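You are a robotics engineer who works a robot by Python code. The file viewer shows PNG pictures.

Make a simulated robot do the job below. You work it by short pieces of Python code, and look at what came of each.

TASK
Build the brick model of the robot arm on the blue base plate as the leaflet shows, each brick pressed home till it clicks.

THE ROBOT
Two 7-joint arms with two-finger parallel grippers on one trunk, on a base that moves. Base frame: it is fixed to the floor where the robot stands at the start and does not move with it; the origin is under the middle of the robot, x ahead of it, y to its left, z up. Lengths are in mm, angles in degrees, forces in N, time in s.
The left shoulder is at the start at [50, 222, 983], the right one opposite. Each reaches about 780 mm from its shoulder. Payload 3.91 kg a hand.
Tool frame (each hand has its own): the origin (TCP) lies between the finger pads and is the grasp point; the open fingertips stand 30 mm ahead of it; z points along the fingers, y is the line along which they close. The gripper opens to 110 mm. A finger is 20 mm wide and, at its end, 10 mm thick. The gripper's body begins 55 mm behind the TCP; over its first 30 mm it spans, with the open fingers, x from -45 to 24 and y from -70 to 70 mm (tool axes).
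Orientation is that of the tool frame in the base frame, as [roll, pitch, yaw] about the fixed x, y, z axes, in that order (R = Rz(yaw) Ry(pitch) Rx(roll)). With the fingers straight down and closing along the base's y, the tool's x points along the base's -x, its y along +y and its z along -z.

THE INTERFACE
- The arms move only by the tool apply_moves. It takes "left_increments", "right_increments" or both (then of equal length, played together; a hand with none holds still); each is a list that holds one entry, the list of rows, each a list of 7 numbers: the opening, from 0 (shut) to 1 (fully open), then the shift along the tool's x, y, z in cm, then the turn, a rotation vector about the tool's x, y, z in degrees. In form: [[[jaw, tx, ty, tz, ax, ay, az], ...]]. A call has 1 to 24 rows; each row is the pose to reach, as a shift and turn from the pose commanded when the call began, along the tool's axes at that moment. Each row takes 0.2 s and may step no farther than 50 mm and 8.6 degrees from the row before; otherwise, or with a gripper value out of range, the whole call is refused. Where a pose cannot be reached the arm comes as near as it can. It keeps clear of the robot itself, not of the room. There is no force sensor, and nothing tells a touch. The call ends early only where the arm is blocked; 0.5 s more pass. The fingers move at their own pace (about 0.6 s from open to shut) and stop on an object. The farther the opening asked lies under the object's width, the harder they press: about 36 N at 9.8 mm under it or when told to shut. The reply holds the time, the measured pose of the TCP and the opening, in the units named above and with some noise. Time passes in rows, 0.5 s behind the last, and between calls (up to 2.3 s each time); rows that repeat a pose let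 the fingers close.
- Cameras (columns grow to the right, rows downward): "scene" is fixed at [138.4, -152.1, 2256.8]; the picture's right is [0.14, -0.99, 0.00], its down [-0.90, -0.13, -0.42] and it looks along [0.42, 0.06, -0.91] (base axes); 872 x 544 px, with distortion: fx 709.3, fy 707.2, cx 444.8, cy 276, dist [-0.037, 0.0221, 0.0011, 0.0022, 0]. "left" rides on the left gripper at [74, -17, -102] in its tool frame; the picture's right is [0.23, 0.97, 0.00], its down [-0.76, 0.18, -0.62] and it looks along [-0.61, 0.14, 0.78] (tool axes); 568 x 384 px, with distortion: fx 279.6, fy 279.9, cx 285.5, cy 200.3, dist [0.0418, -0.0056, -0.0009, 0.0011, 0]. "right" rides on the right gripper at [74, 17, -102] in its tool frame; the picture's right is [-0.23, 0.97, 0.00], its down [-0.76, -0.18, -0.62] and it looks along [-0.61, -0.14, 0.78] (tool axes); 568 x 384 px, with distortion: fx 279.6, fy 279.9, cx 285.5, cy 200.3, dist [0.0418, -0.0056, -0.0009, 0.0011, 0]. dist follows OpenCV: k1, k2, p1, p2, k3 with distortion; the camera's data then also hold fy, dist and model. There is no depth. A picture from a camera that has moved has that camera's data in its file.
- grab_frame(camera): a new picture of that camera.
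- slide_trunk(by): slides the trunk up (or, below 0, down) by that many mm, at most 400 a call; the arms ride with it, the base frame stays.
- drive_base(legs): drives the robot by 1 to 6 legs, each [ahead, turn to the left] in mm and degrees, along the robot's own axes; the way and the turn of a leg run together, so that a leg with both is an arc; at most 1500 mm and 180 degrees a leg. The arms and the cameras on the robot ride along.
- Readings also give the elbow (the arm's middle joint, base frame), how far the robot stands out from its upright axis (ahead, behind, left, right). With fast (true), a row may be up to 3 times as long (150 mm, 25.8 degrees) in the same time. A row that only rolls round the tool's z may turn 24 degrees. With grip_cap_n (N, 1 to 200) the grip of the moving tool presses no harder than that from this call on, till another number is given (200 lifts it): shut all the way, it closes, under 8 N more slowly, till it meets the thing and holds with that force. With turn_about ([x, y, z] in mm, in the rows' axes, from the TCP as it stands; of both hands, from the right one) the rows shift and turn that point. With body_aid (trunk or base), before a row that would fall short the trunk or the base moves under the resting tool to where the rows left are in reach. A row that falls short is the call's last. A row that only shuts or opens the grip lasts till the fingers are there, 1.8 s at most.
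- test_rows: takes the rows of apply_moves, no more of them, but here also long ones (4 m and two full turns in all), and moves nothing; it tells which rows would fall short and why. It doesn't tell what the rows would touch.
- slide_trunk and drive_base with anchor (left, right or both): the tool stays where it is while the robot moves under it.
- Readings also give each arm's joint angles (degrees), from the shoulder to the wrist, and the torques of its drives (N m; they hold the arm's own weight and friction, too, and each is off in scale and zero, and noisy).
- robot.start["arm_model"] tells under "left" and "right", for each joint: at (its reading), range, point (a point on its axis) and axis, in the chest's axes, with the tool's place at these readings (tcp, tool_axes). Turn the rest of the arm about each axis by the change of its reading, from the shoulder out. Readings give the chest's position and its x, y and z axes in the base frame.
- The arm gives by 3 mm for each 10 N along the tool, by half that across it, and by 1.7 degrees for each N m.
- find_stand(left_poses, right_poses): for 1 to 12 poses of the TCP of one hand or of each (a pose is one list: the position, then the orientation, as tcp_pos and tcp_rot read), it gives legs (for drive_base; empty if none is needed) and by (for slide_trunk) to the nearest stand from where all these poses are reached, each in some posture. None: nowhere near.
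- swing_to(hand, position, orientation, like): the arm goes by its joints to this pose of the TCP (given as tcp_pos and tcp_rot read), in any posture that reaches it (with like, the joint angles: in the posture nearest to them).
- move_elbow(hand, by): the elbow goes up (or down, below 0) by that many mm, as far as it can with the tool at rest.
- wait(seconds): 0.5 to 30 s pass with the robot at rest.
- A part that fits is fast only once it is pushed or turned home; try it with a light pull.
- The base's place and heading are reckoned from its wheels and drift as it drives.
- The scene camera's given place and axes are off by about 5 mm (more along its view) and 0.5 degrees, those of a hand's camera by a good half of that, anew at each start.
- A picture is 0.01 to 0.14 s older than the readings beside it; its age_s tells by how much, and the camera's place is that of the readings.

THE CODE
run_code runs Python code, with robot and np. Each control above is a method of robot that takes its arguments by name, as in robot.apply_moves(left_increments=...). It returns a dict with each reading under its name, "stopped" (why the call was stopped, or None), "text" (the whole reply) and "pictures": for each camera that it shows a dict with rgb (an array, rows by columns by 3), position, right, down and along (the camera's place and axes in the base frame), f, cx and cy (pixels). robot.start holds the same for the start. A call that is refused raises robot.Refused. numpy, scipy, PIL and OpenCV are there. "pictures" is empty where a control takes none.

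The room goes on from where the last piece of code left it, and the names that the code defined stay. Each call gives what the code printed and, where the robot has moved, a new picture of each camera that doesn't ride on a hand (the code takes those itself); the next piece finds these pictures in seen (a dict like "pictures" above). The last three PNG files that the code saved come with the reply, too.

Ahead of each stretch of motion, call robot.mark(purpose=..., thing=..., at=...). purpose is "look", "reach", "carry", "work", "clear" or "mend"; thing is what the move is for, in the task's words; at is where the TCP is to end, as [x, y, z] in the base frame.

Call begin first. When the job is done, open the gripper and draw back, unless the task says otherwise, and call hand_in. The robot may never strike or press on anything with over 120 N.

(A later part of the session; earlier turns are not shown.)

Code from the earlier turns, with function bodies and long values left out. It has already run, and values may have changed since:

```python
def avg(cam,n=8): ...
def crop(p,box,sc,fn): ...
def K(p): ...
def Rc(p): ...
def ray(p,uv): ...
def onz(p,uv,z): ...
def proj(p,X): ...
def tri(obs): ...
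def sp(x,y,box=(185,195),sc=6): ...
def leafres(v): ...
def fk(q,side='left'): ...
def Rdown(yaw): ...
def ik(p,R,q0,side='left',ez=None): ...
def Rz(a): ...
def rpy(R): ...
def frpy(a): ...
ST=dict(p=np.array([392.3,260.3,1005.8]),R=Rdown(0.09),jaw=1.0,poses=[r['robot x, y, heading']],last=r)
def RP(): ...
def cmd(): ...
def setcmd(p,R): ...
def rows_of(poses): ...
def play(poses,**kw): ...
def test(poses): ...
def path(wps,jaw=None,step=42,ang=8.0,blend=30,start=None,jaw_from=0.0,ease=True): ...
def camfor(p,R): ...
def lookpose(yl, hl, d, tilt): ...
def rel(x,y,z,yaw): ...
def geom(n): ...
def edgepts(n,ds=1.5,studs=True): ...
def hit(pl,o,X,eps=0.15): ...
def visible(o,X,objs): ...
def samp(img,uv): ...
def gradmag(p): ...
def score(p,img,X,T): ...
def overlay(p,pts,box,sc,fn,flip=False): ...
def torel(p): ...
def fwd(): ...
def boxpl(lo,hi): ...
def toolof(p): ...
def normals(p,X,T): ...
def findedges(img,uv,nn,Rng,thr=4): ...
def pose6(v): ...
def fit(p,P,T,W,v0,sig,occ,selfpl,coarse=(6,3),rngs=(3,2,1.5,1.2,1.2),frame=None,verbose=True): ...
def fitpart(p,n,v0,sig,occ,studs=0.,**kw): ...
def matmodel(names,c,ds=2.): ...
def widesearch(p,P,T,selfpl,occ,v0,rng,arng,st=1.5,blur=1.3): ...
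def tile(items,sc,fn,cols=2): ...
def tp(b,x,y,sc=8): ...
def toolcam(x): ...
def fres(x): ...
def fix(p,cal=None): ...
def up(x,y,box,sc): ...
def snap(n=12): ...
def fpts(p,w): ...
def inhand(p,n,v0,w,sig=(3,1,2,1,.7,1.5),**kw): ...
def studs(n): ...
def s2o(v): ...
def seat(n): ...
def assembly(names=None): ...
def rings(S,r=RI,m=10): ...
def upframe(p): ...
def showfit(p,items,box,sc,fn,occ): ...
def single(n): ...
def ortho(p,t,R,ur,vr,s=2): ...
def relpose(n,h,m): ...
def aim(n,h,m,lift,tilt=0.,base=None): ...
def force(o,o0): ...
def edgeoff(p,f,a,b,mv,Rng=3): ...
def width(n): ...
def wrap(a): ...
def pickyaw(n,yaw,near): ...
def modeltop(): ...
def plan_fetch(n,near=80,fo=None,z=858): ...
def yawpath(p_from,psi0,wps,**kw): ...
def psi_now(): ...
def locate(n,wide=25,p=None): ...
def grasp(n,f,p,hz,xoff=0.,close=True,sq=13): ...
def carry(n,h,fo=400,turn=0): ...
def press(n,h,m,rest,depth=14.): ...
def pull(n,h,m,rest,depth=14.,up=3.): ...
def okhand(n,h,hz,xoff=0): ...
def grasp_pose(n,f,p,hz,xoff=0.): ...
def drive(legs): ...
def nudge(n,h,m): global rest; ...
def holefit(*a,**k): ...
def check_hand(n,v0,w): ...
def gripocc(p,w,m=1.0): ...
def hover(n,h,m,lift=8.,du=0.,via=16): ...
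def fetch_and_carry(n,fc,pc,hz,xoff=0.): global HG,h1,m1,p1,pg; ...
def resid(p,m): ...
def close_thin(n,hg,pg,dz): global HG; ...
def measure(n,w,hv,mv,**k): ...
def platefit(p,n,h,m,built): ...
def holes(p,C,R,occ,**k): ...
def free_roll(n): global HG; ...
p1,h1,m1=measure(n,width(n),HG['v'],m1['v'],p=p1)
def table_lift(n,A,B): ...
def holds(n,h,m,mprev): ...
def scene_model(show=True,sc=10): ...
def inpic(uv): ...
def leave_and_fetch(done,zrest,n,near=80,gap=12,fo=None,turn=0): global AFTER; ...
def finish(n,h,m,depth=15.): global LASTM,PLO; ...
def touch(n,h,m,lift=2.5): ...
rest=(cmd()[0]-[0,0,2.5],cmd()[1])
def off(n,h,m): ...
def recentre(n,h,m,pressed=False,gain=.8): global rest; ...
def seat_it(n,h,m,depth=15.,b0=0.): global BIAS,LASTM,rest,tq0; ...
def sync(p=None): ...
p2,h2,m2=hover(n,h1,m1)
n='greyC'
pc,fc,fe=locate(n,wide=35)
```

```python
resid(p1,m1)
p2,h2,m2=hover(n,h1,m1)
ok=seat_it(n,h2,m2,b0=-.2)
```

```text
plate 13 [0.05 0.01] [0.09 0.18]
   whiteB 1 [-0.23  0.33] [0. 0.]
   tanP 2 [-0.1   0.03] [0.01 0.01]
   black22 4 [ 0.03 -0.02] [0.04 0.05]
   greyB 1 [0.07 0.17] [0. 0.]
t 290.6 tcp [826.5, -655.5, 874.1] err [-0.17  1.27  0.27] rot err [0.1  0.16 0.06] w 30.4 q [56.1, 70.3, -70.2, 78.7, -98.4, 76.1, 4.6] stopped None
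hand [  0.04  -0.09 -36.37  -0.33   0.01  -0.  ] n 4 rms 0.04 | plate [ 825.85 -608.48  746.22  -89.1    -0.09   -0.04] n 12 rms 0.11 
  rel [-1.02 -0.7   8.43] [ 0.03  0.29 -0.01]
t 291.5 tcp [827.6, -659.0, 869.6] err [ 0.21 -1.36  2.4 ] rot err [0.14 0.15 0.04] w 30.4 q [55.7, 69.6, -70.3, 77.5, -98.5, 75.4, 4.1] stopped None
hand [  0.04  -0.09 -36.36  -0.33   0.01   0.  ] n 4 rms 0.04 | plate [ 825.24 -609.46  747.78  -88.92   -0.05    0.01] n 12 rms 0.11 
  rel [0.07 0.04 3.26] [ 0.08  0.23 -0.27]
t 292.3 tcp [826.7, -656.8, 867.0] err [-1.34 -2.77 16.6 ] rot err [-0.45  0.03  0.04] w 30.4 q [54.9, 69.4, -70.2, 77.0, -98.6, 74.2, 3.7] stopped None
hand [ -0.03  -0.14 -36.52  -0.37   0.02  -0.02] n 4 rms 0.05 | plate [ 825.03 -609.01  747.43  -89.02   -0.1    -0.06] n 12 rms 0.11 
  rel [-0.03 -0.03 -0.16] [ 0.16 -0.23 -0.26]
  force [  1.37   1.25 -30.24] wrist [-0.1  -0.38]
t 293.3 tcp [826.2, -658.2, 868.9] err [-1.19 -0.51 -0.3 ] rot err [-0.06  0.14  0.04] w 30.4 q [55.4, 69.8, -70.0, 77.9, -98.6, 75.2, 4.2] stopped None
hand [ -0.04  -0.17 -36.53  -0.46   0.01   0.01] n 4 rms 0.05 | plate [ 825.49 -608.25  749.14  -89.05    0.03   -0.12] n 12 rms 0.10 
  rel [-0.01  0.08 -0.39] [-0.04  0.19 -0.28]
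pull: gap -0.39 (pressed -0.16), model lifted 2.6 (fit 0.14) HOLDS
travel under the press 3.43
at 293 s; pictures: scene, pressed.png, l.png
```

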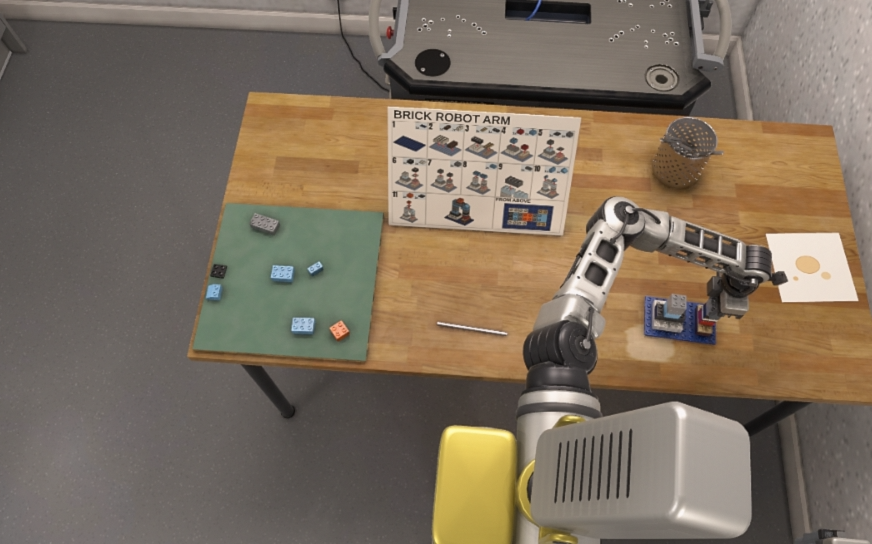

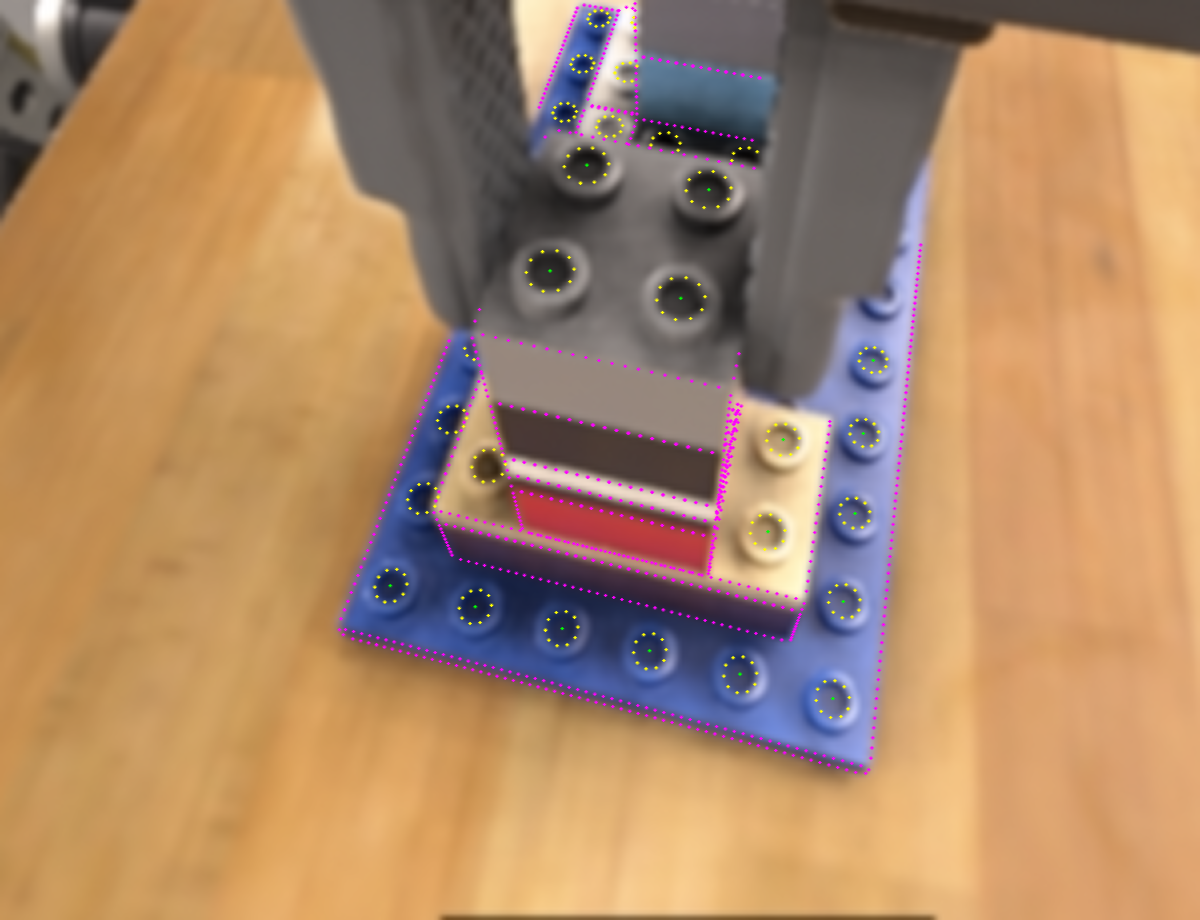

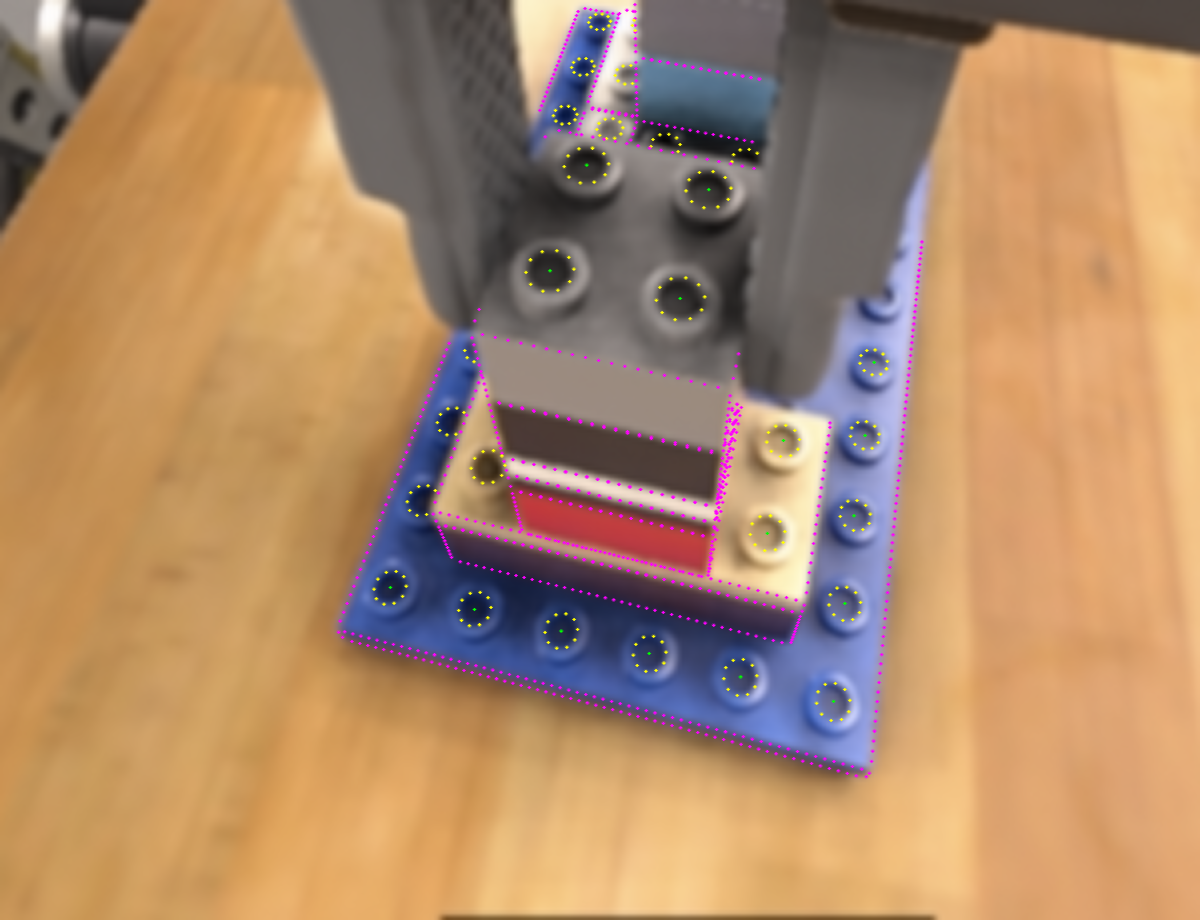

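```python
leave_and_fetch('greyC',rest[0][2],'blue23B',near=80,gap=12); n='blue23B'; pc,fc,fe=locate(n,wide=35)
```

```text
fetch blue23B drive -700 rel [244.66 393.62 858.  ] psi 99.0 rows 9
t 295.0 tcp [827.7, -656.7, 891.2] err [ 0.31  1.   -0.2 ] rot err [-0.06  0.14  0.04] w 53.7 q [57.2, 71.2, -68.9, 79.8, -98.2, 78.3, 4.7] stopped None
released: plate [ 827.05 -608.75  746.66  -89.06   -0.09    0.13] 24 0.20 moved [ 1.56 -0.51]
   plate 13 [ 0.03 -0.  ] [0.24 0.34]
   whiteA 2 [-0.31  0.14] [0.09 0.17]
   whiteB 3 [0.02 0.14] [0.25 0.1 ]
   tanP 2 [-0.17 -0.11] [0.   0.02]
   black24 2 [ 0.1  -0.24] [0.07 0.1 ]
   greyC 4 [0.01 0.01] [0.05 0.05]
t 297.9 tcp [721.4, -475.7, 858.4] err [-2.43  1.14  0.4 ] rot err [-0.18 -0.13 -0.16] w 43.7 q [41.2, 96.4, -80.0, 127.5, -112.0, 57.0, 42.8] stopped None
t 301.7 base [263.9, 422.8, -85.9] tcp [672.3, 209.2, 857.9] [-179.9, -0.2, -81.1] stopped None
shift [-9.5  2.5] turn 1.0 | edges [666.45 224.48 759.32 -82.31] rms 0.52 n 259
holes [666.51 224.37 759.15 -82.68] n 6 rms 0.04 sd [0.11 0.23 0.5  0.16]
tool [672.69 208.74 858.14] cmd [672.5  208.97 858.02]
at 302 s; pictures: scene, after.png, l.png
```

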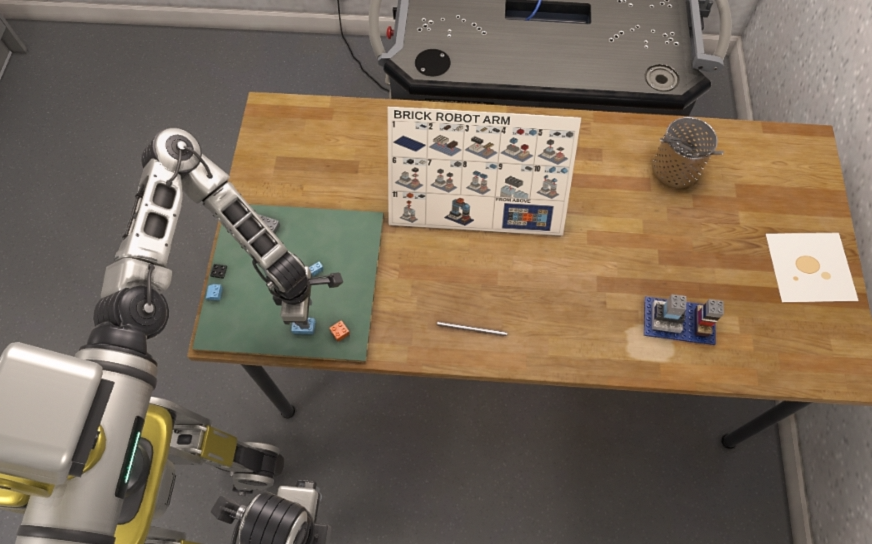

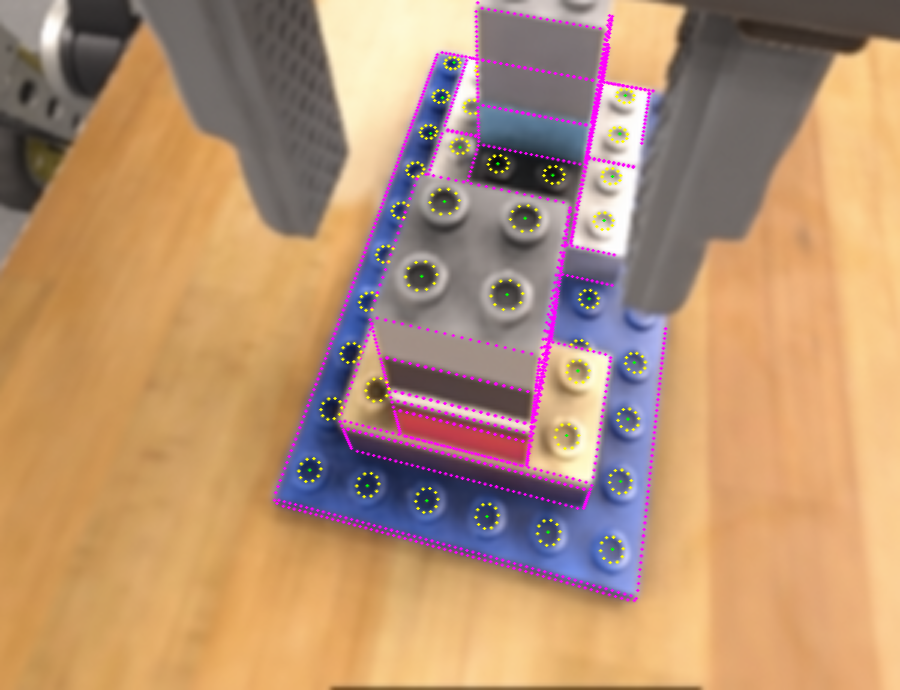

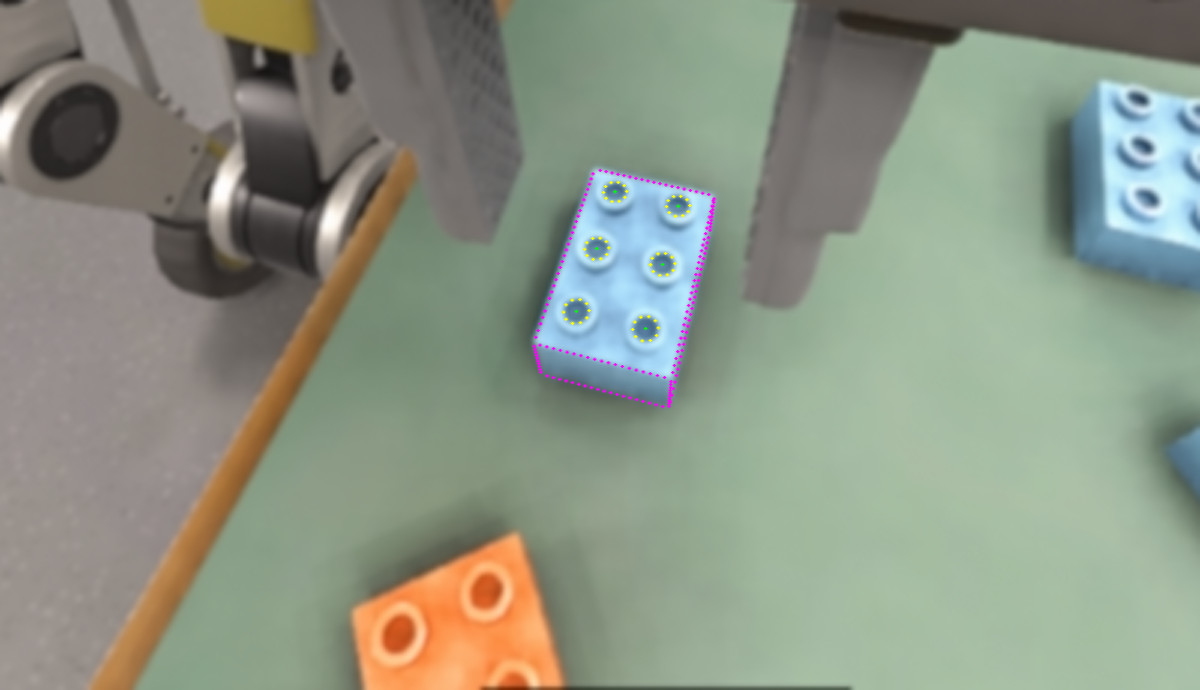

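```python
import inspect
fetch_and_carry(n,fc,pc,-37,xoff=7.)
```

```text
t 303.6 tcp [664.1, 232.9, 797.6] err [-1.33  1.36  1.57] rot err [-0.19 -0.12 -0.28] w 30.7 q [34.6, 90.5, -86.4, 123.0, -124.7, 48.4, 49.0] stopped None
in hand: edges [  8.54  -0.17 -36.21   0.73  -0.1    0.24] holes [  8.81  -0.06 -36.2    0.36  -0.01   0.12] n 6 rms 0.05 part z 760.3
carry blue23B drive 637 rel [400.   489.75 920.6 ] rows 8
t 305.6 tcp [782.1, 59.6, 920.6] err [ 1.11  0.56 -0.  ] rot err [-0.2   0.1  -0.24] w 30.7 q [52.8, 78.6, -62.7, 88.5, -96.6, 80.3, 5.3] stopped None
t 309.0 base [311.9, -222.8, -86.2] tcp [825.3, -588.7, 920.0] [179.9, 0.0, -89.4] stopped None
hand [  8.84  -0.03 -36.19   0.1    0.02   0.17] n 6 rms 0.07 | plate [ 824.87 -616.12  748.22  -88.63   -0.11   -0.03] n 21 rms 0.17 
  rel [ 7.03 -1.71 33.63] [-0.07  0.09 -0.59]
at 309 s; pictures: scene, h.png, l.png
```

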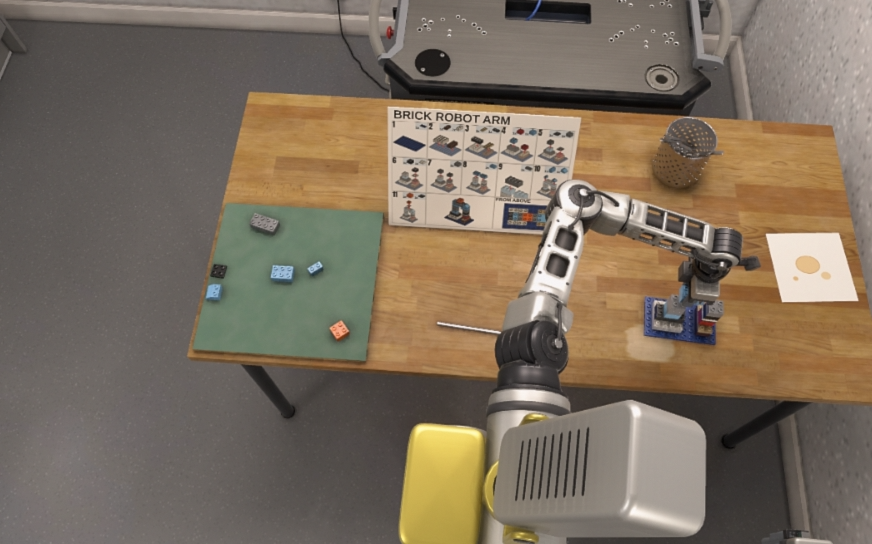

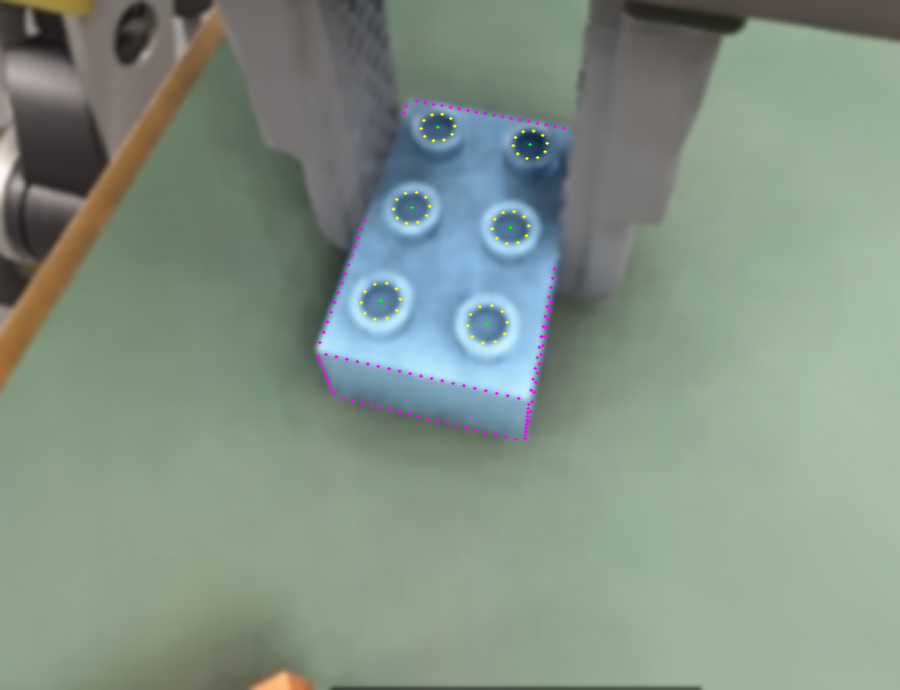

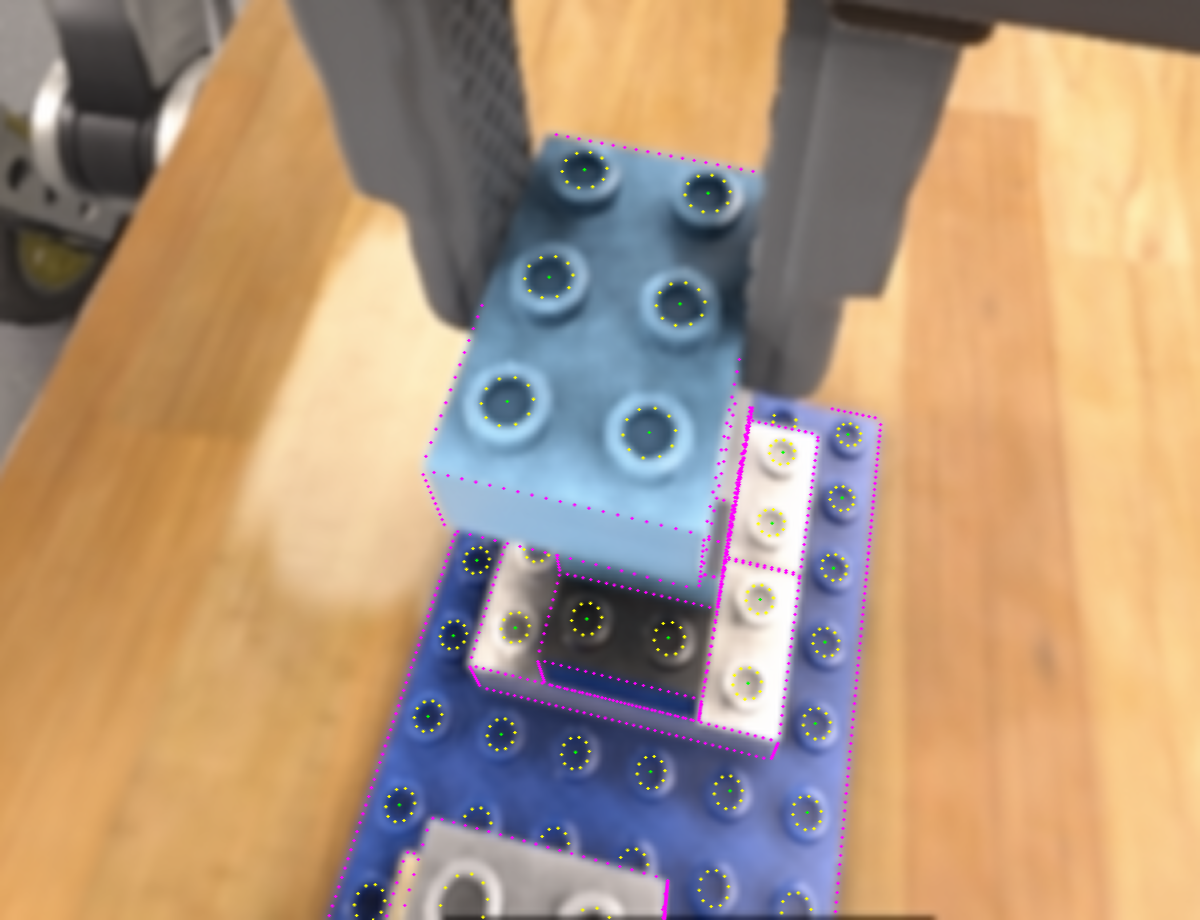

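```python
resid(p1,m1); p2,h2,m2=hover(n,h1,m1,du=0.); resid(p2,m2); ok=seat_it(n,h2,m2,depth=15.,b0=0.)
```

```text
plate 14 [ 0.01 -0.01] [0.13 0.16]
   whiteA 2 [0.04 0.21] [0.06 0.02]
   whiteB 3 [0.01 0.09] [0.06 0.05]
   black24 2 [-0.04 -0.1 ] [0.05 0.11]
t 310.2 tcp [825.7, -580.9, 895.2] err [0.08 1.47 0.62] rot err [-0.14 -0.15 -0.13] w 30.7 q [49.7, 78.7, -64.1, 88.2, -97.1, 75.8, 5.8] stopped None
hand [  8.76  -0.04 -36.27   0.11   0.01   0.22] n 6 rms 0.07 | plate [ 826.34 -615.81  747.37  -88.71   -0.06   -0.1 ] n 21 rms 0.16 
  rel [-0.73 -0.36  8.87] [-0.03 -0.01 -0.04]
   plate 14 [-0.01 -0.04] [0.09 0.15]
   whiteA 2 [0.04 0.15] [0.02 0.05]
   whiteB 3 [0.05 0.  ] [0.13 0.12]
   black24 2 [-0.05 -0.03] [0.02 0.06]
t 311.0 tcp [826.9, -581.6, 888.2] err [0.97 1.29 0.69] rot err [-0.35 -0.14 -0.17] w 30.7 q [49.2, 78.2, -64.3, 87.4, -97.3, 74.9, 5.5] stopped None
hand [  8.77  -0.05 -36.27   0.12   0.01   0.21] n 6 rms 0.07 | plate [ 826.62 -615.05  747.29  -88.88   -0.02   -0.1 ] n 18 rms 0.16 
  rel [0.23 0.08 3.5 ] [ 0.05 -0.12 -0.02]
t 311.9 tcp [826.6, -582.3, 885.7] err [ 0.03 -3.13 14.99] rot err [-0.95 -0.26 -0.07] w 30.7 q [48.4, 78.1, -64.3, 87.0, -97.3, 73.5, 5.2] stopped None
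hand [  8.78  -0.06 -36.27   0.08   0.01   0.2 ] n 6 rms 0.07 | plate [ 826.85 -614.58  747.13  -88.71   -0.07   -0.08] n 21 rms 0.16 
  rel [-0.04  0.1   0.29] [ 0.12 -0.73 -0.02]
  force [ -3.74   0.49 -24.39] wrist [0.05 0.55]
t 312.9 tcp [827.5, -581.3, 889.1] err [ 1.58  1.52 -0.41] rot err [-0.05 -0.04 -0.07] w 30.7 q [49.0, 78.3, -64.0, 87.5, -97.2, 75.3, 5.4] stopped None
hand [  8.77  -0.04 -36.27   0.1    0.02   0.24] n 6 rms 0.09 | plate [ 826.61 -613.39  750.47  -88.68   -0.07    0.1 ] n 18 rms 0.15 
  rel [0.13 0.12 0.22] [ 0.02 -0.06 -0.08]
pull: gap 0.22 (pressed 0.29), model lifted 3.4 (fit 0.13) HOLDS
travel under the press 3.21
at 313 s; pictures: scene, pressed.png, l.png
```

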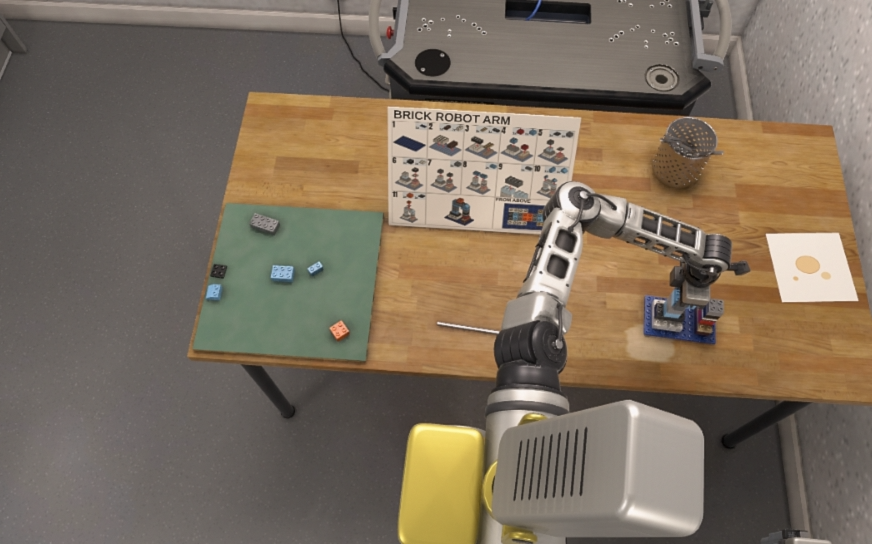

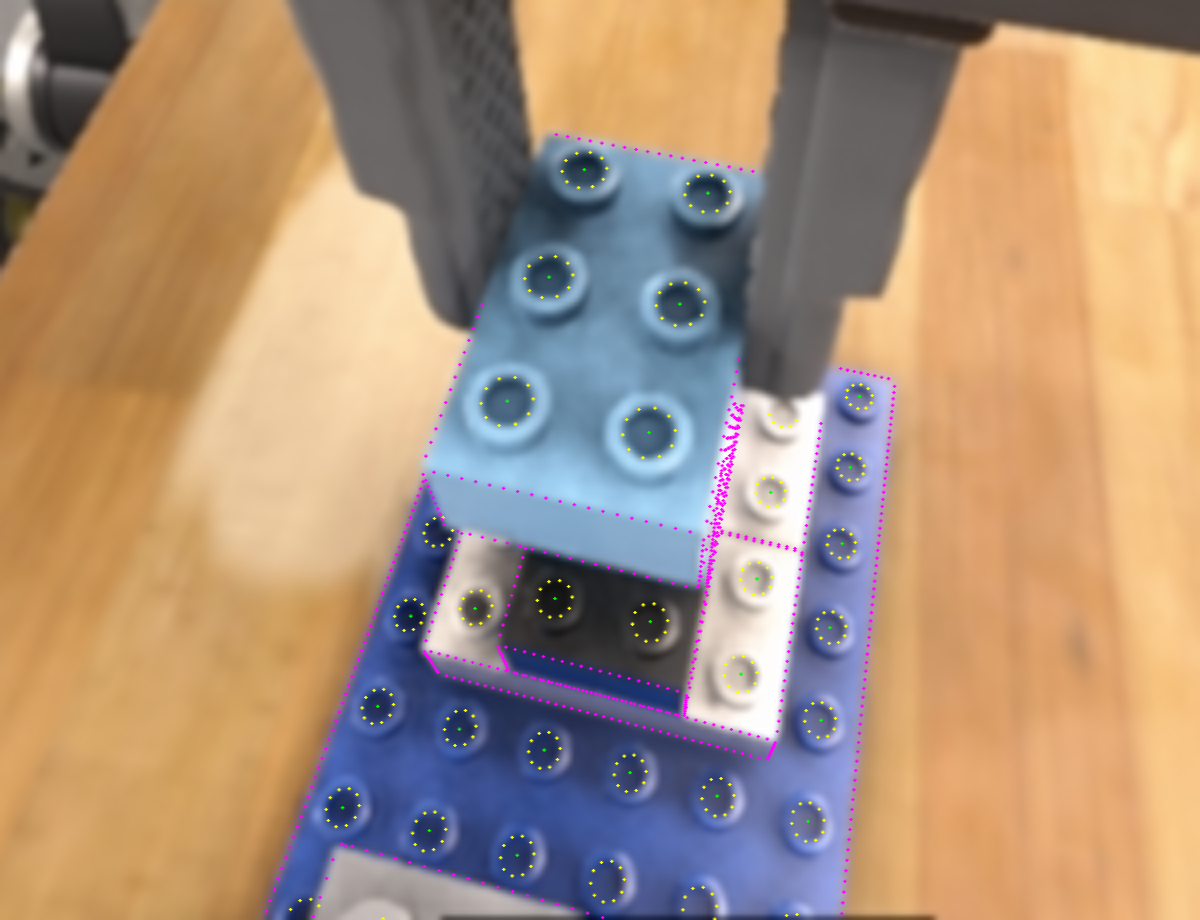

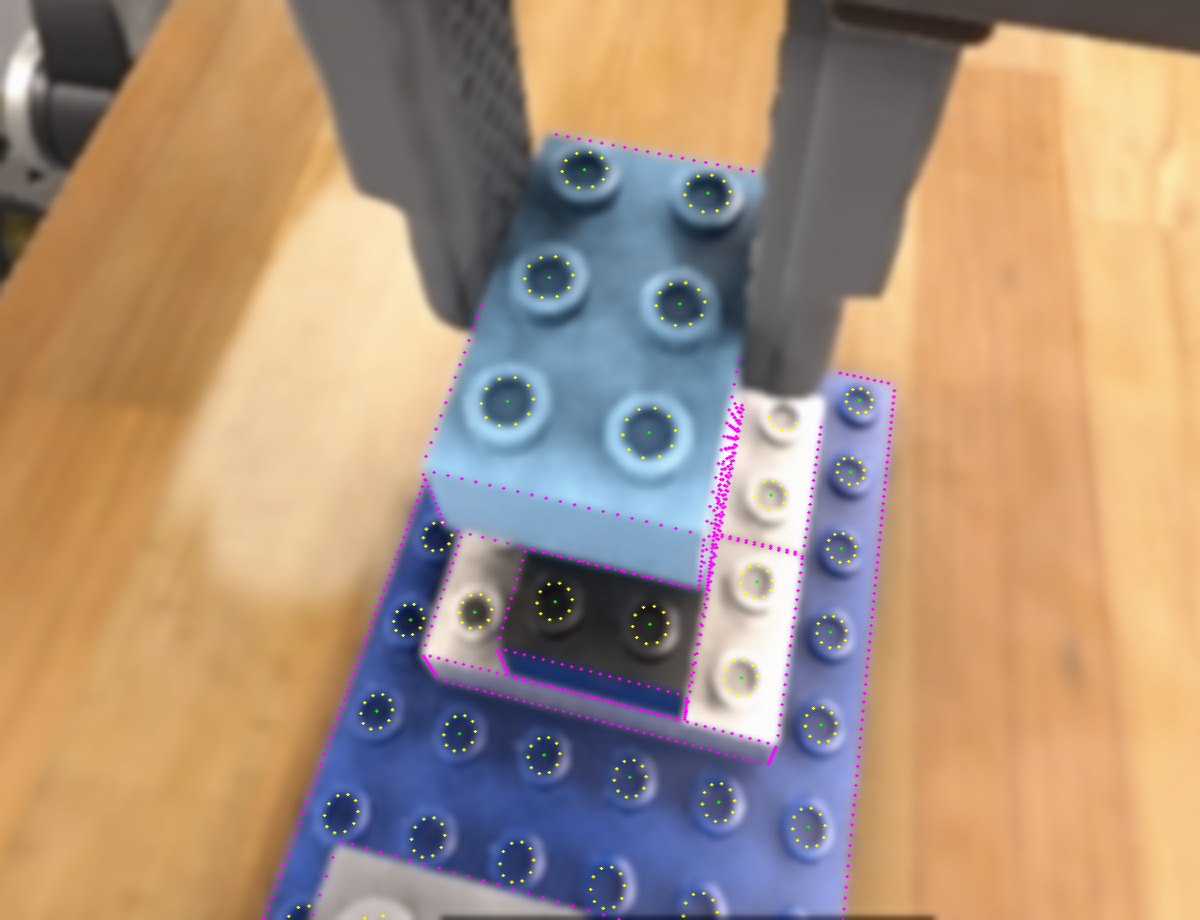

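```python
leave_and_fetch('blue23B',rest[0][2],'blue23A',near=80,gap=12); n='blue23A'; pc,fc,fe=locate(n,wide=35)
```

```text
fetch blue23A drive -656 rel [160.33 507.08 858.  ] psi 96.8 rows 9
t 315.0 tcp [825.5, -581.8, 909.5] err [-0.41  1.   -2.21] rot err [-0.15 -0.04 -0.17] w 53.8 q [50.6, 79.3, -62.6, 89.2, -96.7, 78.2, 6.0] stopped None
released: plate [ 828.72 -614.05  747.55  -88.5    -0.02    0.07] 25 0.12 moved [ 2.11 -0.66]
   plate 12 [-0.02 -0.05] [0.05 0.11]
   whiteA 2 [-0.02  0.14] [0.06 0.03]
   whiteB 3 [0.01 0.04] [0.06 0.13]
   black24 2 [-0.01 -0.15] [0.1  0.02]
   blue23B 6 [0.   0.01] [0.02 0.04]
t 317.2 tcp [828.8, -346.5, 854.8] err [ 0.39  2.35 -3.2 ] rot err [-0.39 -0.15 -0.1 ] w 43.6 q [38.4, 113.7, -92.0, 116.9, -95.2, 36.3, 8.0] stopped None
t 320.9 base [273.0, 419.2, -87.0] tcp [785.1, 287.8, 855.0] [-179.8, -0.3, -84.5] stopped None
shift [-5.  -6.5] turn 0.0 | edges [780.03 298.91 758.97 -83.74] rms 0.40 n 264
holes [779.87 299.17 757.9  -84.32] n 6 rms 0.06 sd [0.1  0.24 0.51 0.17]
tool [785.19 286.18 854.16] cmd [785.15 286.99 854.58]
at 321 s; pictures: scene, after.png, l.png
```

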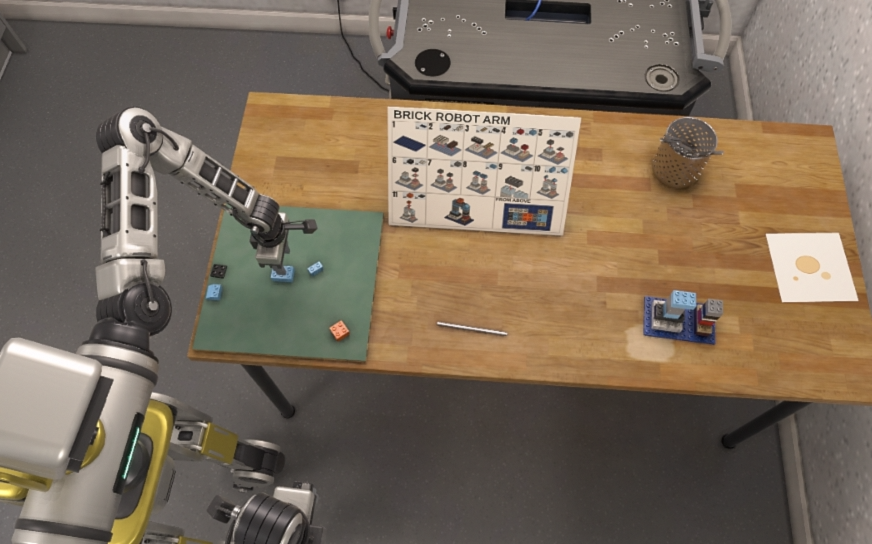

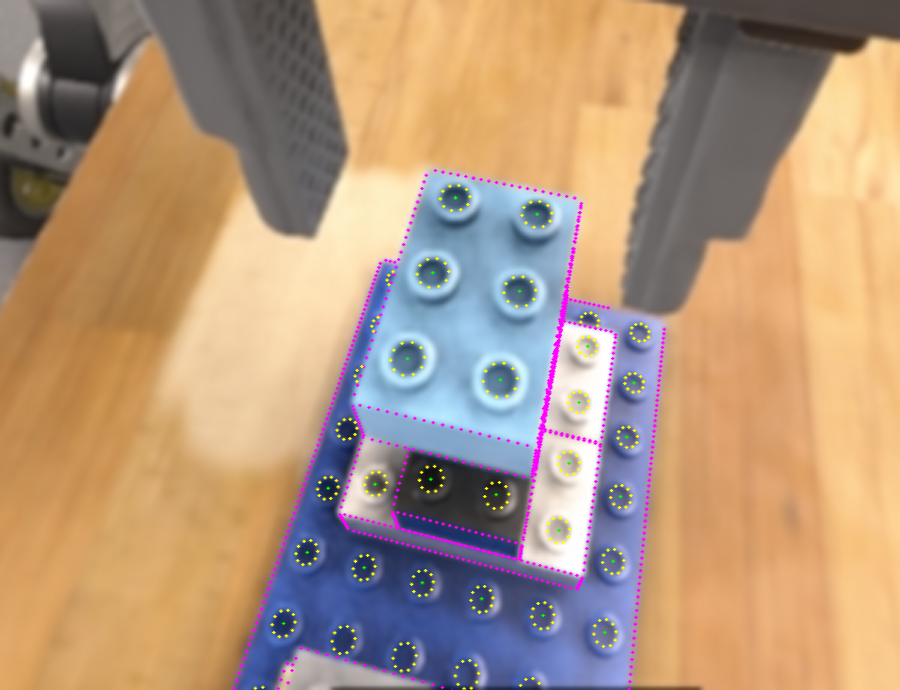

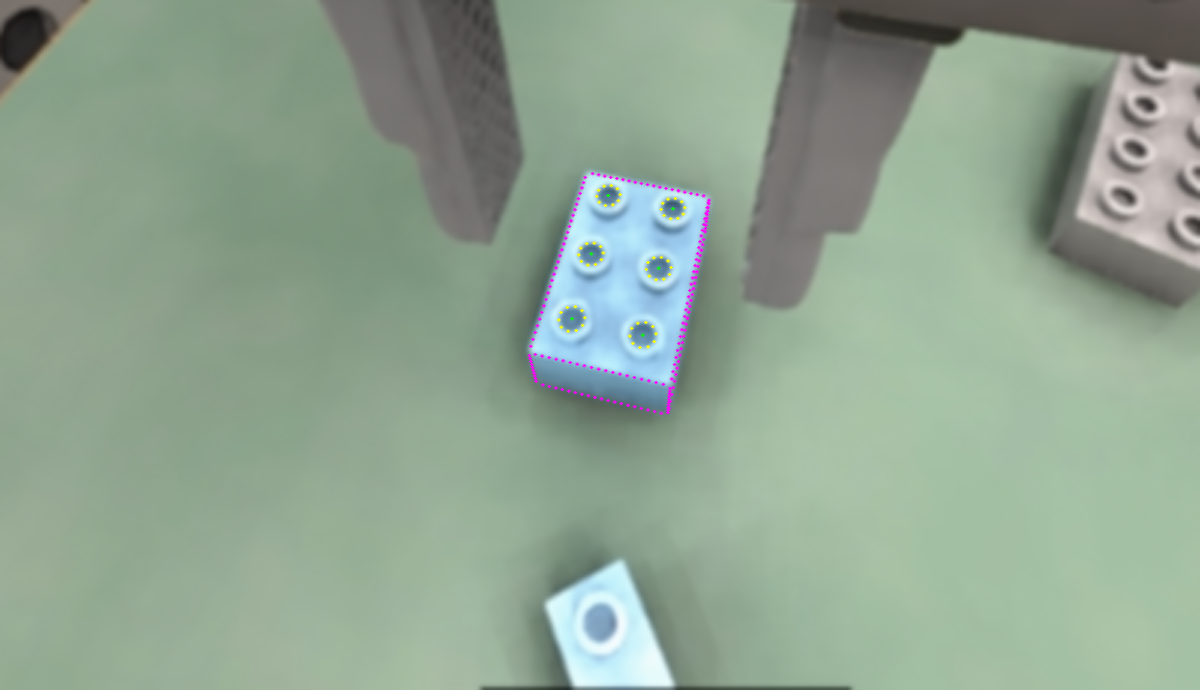

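```python
print([j['range'] for j in robot.start['arm_model']['left']['joints']] if 'joints' in robot.start['arm_model']['left'] else robot.start['arm_model']['left'])
g,Rg=grasp_pose(n,fc,pc,-37,-8.)
print(robot.test_rows(left_increments=[rows_of([(g,Rg,.4)])])['text'])
print(ST['last']['text'])
```

```text
{'at': [115.31, 54.37, -81.37, 100.61, -68.42, 115.16, -127.66], 'range': [[-66.0, 170.0], [-23.0, 147.0], [-147.0, 147.0], [2.0, 144.0], [-164.0, 164.0], [-115.0, 115.0], [-172.0, 172.0]], 'point': [[50.0, 157.8, 0.0], [50.0, 222.2, 0.0], [97.0, 294.8, 22.2], [220.0, 452.6, 83.7], [283.8, 400.5, 129.6], [392.3, 260.3, 212.8], [392.3, 260.3, 157.8]], 'axis': [[0.0, -1.0, 0.0], [-0.4276, 0.0, 0.904], [-0.5266, -0.8128, -0.2491], [0.533, -0.0874, -0.8416], [-0.554, 0.7157, -0.4252], [0.7908, 0.6121, 0.0001], [-0.0001, 0.0, 1.0]], 'slides': [False, False, False, False, False, False, False], 'tcp': [392.3, 260.3, 22.8], 'tool_axes': [[-1.0, -0.0015, -0.0001], [-0.0015, 1.0, 0.0], [0.0001, 0.0, -1.0]]}
every row is in reach
time_s: 320.9
left_tcp_pos: [785.1, 287.8, 855.0]
left_tcp_rot: [-179.8, -0.3, -84.5]
left_grip_width: 43.6
left_joint angles: [38.4, 113.7, -91.9, 116.9, -95.2, 36.5, 8.0]
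left_joint torques: [1.57, 7.44, 3.42, 0.02, -0.04, 0.08, 0.07]
left_elbow: [772.2, 462.3, 1275.8]
right_tcp_pos: [199.8, 21.3, 1233.4]
right_tcp_rot: [179.9, -0.1, 93.0]
right_grip_width: 110.0
right_joint angles: [110.5, 26.4, -72.7, 93.3, -68.3, 114.2, -105.6]
right_joint torques: [11.99, 0.19, 4.42, -1.3, 0.08, -0.06, 0.0]
right_elbow: [-49.8, 98.1, 1299.5]
trunk travel left (down, up): [-440.0, 42.0]
robot x, y, heading: [273.0, 419.2, -87.0]
stands out: [439.0, 293.0, 564.0, 405.0]
chest position: [270.2, 419.9, 1197.7]
chest axes: [[0.0525, -0.9986, -0.0005], [0.9986, 0.0525, 0.0], [0.0, -0.0005, 1.0]]
at 321 s; pictures: scene
```

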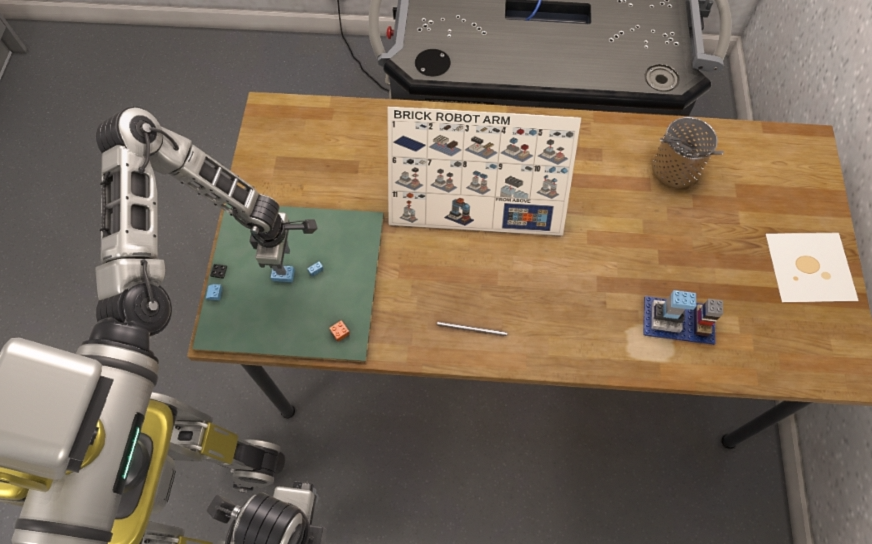

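```python
fetch_and_carry(n,fc,pc,-37.5,xoff=-8.)
```

```text
t 322.6 tcp [782.9, 292.3, 797.1] err [2.29 0.28 1.28] rot err [ 0.3   0.03 -0.02] w 30.7 q [35.6, 104.2, -97.2, 110.4, -102.9, 29.7, 15.4] stopped None
in hand: edges [ -7.15  -0.12 -37.38   0.24  -0.01   0.24] holes [ -7.01  -0.13 -37.76  -0.18  -0.03  -0.11] n 6 rms 0.08 part z 760.6
carry blue23A drive 708 rel [400.   499.64 928.76] rows 9
t 324.8 tcp [792.1, 44.7, 930.9] err [-0.79 -1.4   2.14] rot err [-0.2   0.09  0.1 ] w 30.7 q [52.8, 78.6, -60.9, 85.9, -96.2, 81.8, 4.6] stopped None
t 328.8 base [312.0, -283.6, -85.9] tcp [841.2, -650.4, 929.5] [179.8, 0.0, -87.2] stopped None
hand [ -7.07  -0.12 -37.95  -0.3   -0.02  -0.06] n 6 rms 0.08 | plate [ 829.37 -608.97  747.15  -88.35   -0.12    0.15] n 16 rms 0.10 
  rel [-7.35  9.75 42.47] [-0.13 -0.08  0.69]
at 329 s; pictures: scene, h.png, l.png
```

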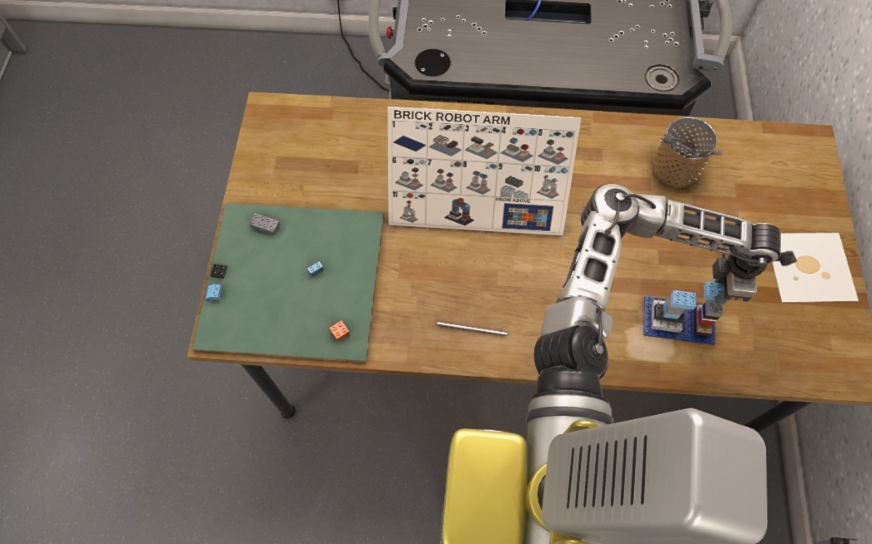

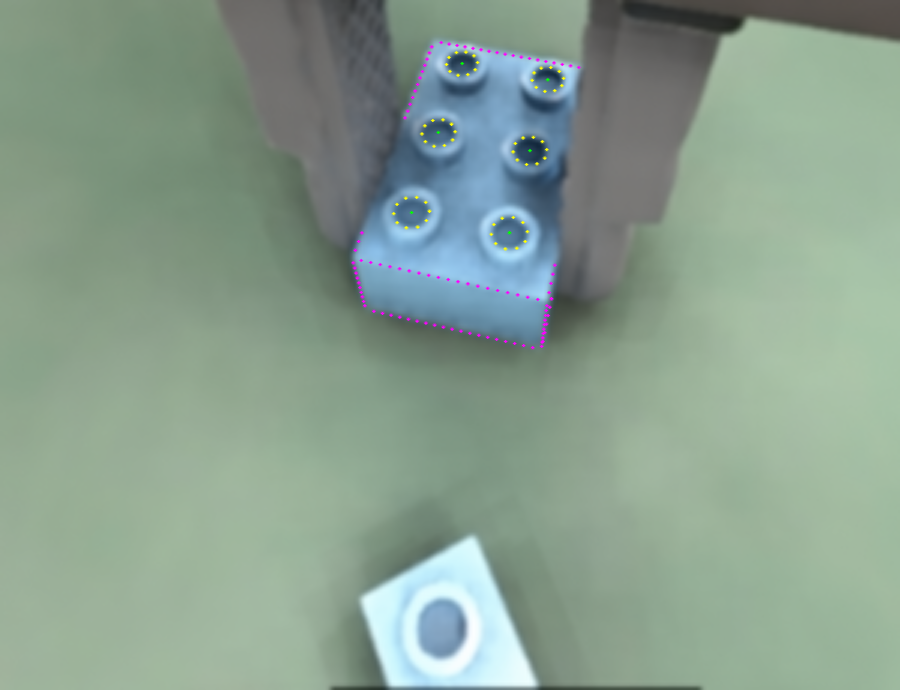

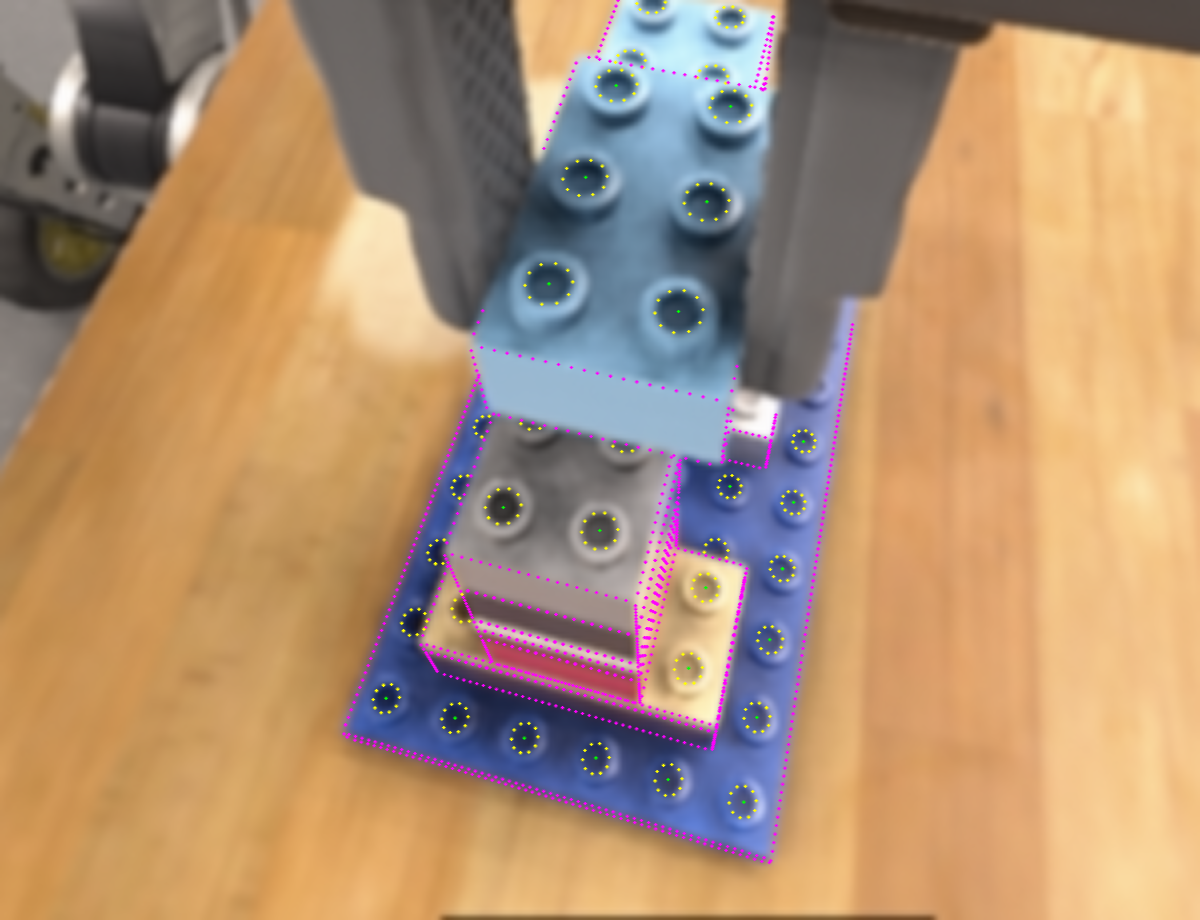

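```python
resid(p1,m1); p2,h2,m2=hover(n,h1,m1,du=0.); resid(p2,m2); ok=seat_it(n,h2,m2,depth=15.,b0=0.)
```

```text
plate 12 [-0.01 -0.05] [0.07 0.09]
   tanP 2 [-0.03  0.04] [0.04 0.03]
   greyC 2 [0.07 0.03] [0.12 0.04]
t 330.7 tcp [829.8, -655.8, 896.1] err [-1.66  1.45  0.9 ] rot err [-0.07  0.08  0.17] w 30.7 q [50.3, 75.3, -62.3, 83.9, -98.1, 78.1, 5.2] stopped None
hand [ -6.99  -0.12 -37.87  -0.3   -0.02  -0.07] n 6 rms 0.07 | plate [ 829.08 -609.41  748.01  -88.23   -0.08    0.02] n 13 rms 0.15 
  rel [ 0.2  -0.11  8.79] [-0.15  0.05  0.21]
   plate 11 [ 0.01 -0.03] [0.08 0.16]
   tanP 2 [0.04 0.04] [0.04 0.  ]
t 331.5 tcp [832.4, -656.6, 891.8] err [0.86 0.64 3.59] rot err [ 0.06 -0.04 -0.02] w 30.7 q [49.8, 75.0, -62.5, 83.2, -98.2, 77.4, 4.4] stopped None
hand [ -7.01  -0.12 -37.89  -0.32  -0.02  -0.06] n 6 rms 0.07 | plate [ 827.96 -609.98  746.76  -88.15   -0.1    -0.02] n 12 rms 0.12 
  rel [0.15 0.88 4.28] [-0.09  0.02 -0.35]
t 332.2 tcp [830.4, -657.1, 890.3] err [-0.45  0.12  2.59] rot err [-0.04 -0.14 -0.02] w 30.7 q [49.7, 75.0, -62.5, 83.5, -98.3, 77.2, 4.7] stopped None
hand [ -7.    -0.12 -37.87  -0.33  -0.01  -0.08] n 6 rms 0.07 | plate [ 829.8  -608.42  746.8   -88.26   -0.12    0.02] n 13 rms 0.15 
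  rel [ 0.12 -0.35  3.33] [ 0.04 -0.12 -0.23]
t 333.1 tcp [830.7, -655.0, 886.6] err [-0.79 -1.43 15.39] rot err [-0.74 -0.17  0.08] w 30.7 q [48.8, 75.0, -62.5, 83.2, -98.3, 75.8, 4.5] stopped None
hand [ -6.96  -0.12 -37.83  -0.3   -0.01  -0.09] n 6 rms 0.07 | plate [ 828.13 -609.66  747.09  -88.22   -0.1    -0.06] n 12 rms 0.16 
  rel [-0.33  0.02 -0.64] [-0.06 -0.69 -0.16]
  force [ -2.15   0.55 -26.1 ] wrist [-0.01  0.41]
t 334.1 tcp [829.8, -657.0, 891.5] err [-1.05  0.22  1.49] rot err [-0.04  0.06 -0.12] w 30.7 q [49.5, 75.1, -62.3, 83.9, -98.3, 77.3, 4.8] stopped None
hand [ -6.99  -0.12 -37.86  -0.33  -0.01  -0.08] n 6 rms 0.08 | plate [ 827.25 -609.44  749.36  -88.35   -0.33   -0.02] n 13 rms 0.17 
  rel [-0.09 -0.29 -0.25] [ 0.11  0.01 -0.23]
pull: gap -0.25 (pressed -0.64), model lifted 3.2 (fit 0.18) HOLDS
travel under the press 3.97
at 334 s; pictures: scene, pressed.png, l.png
```

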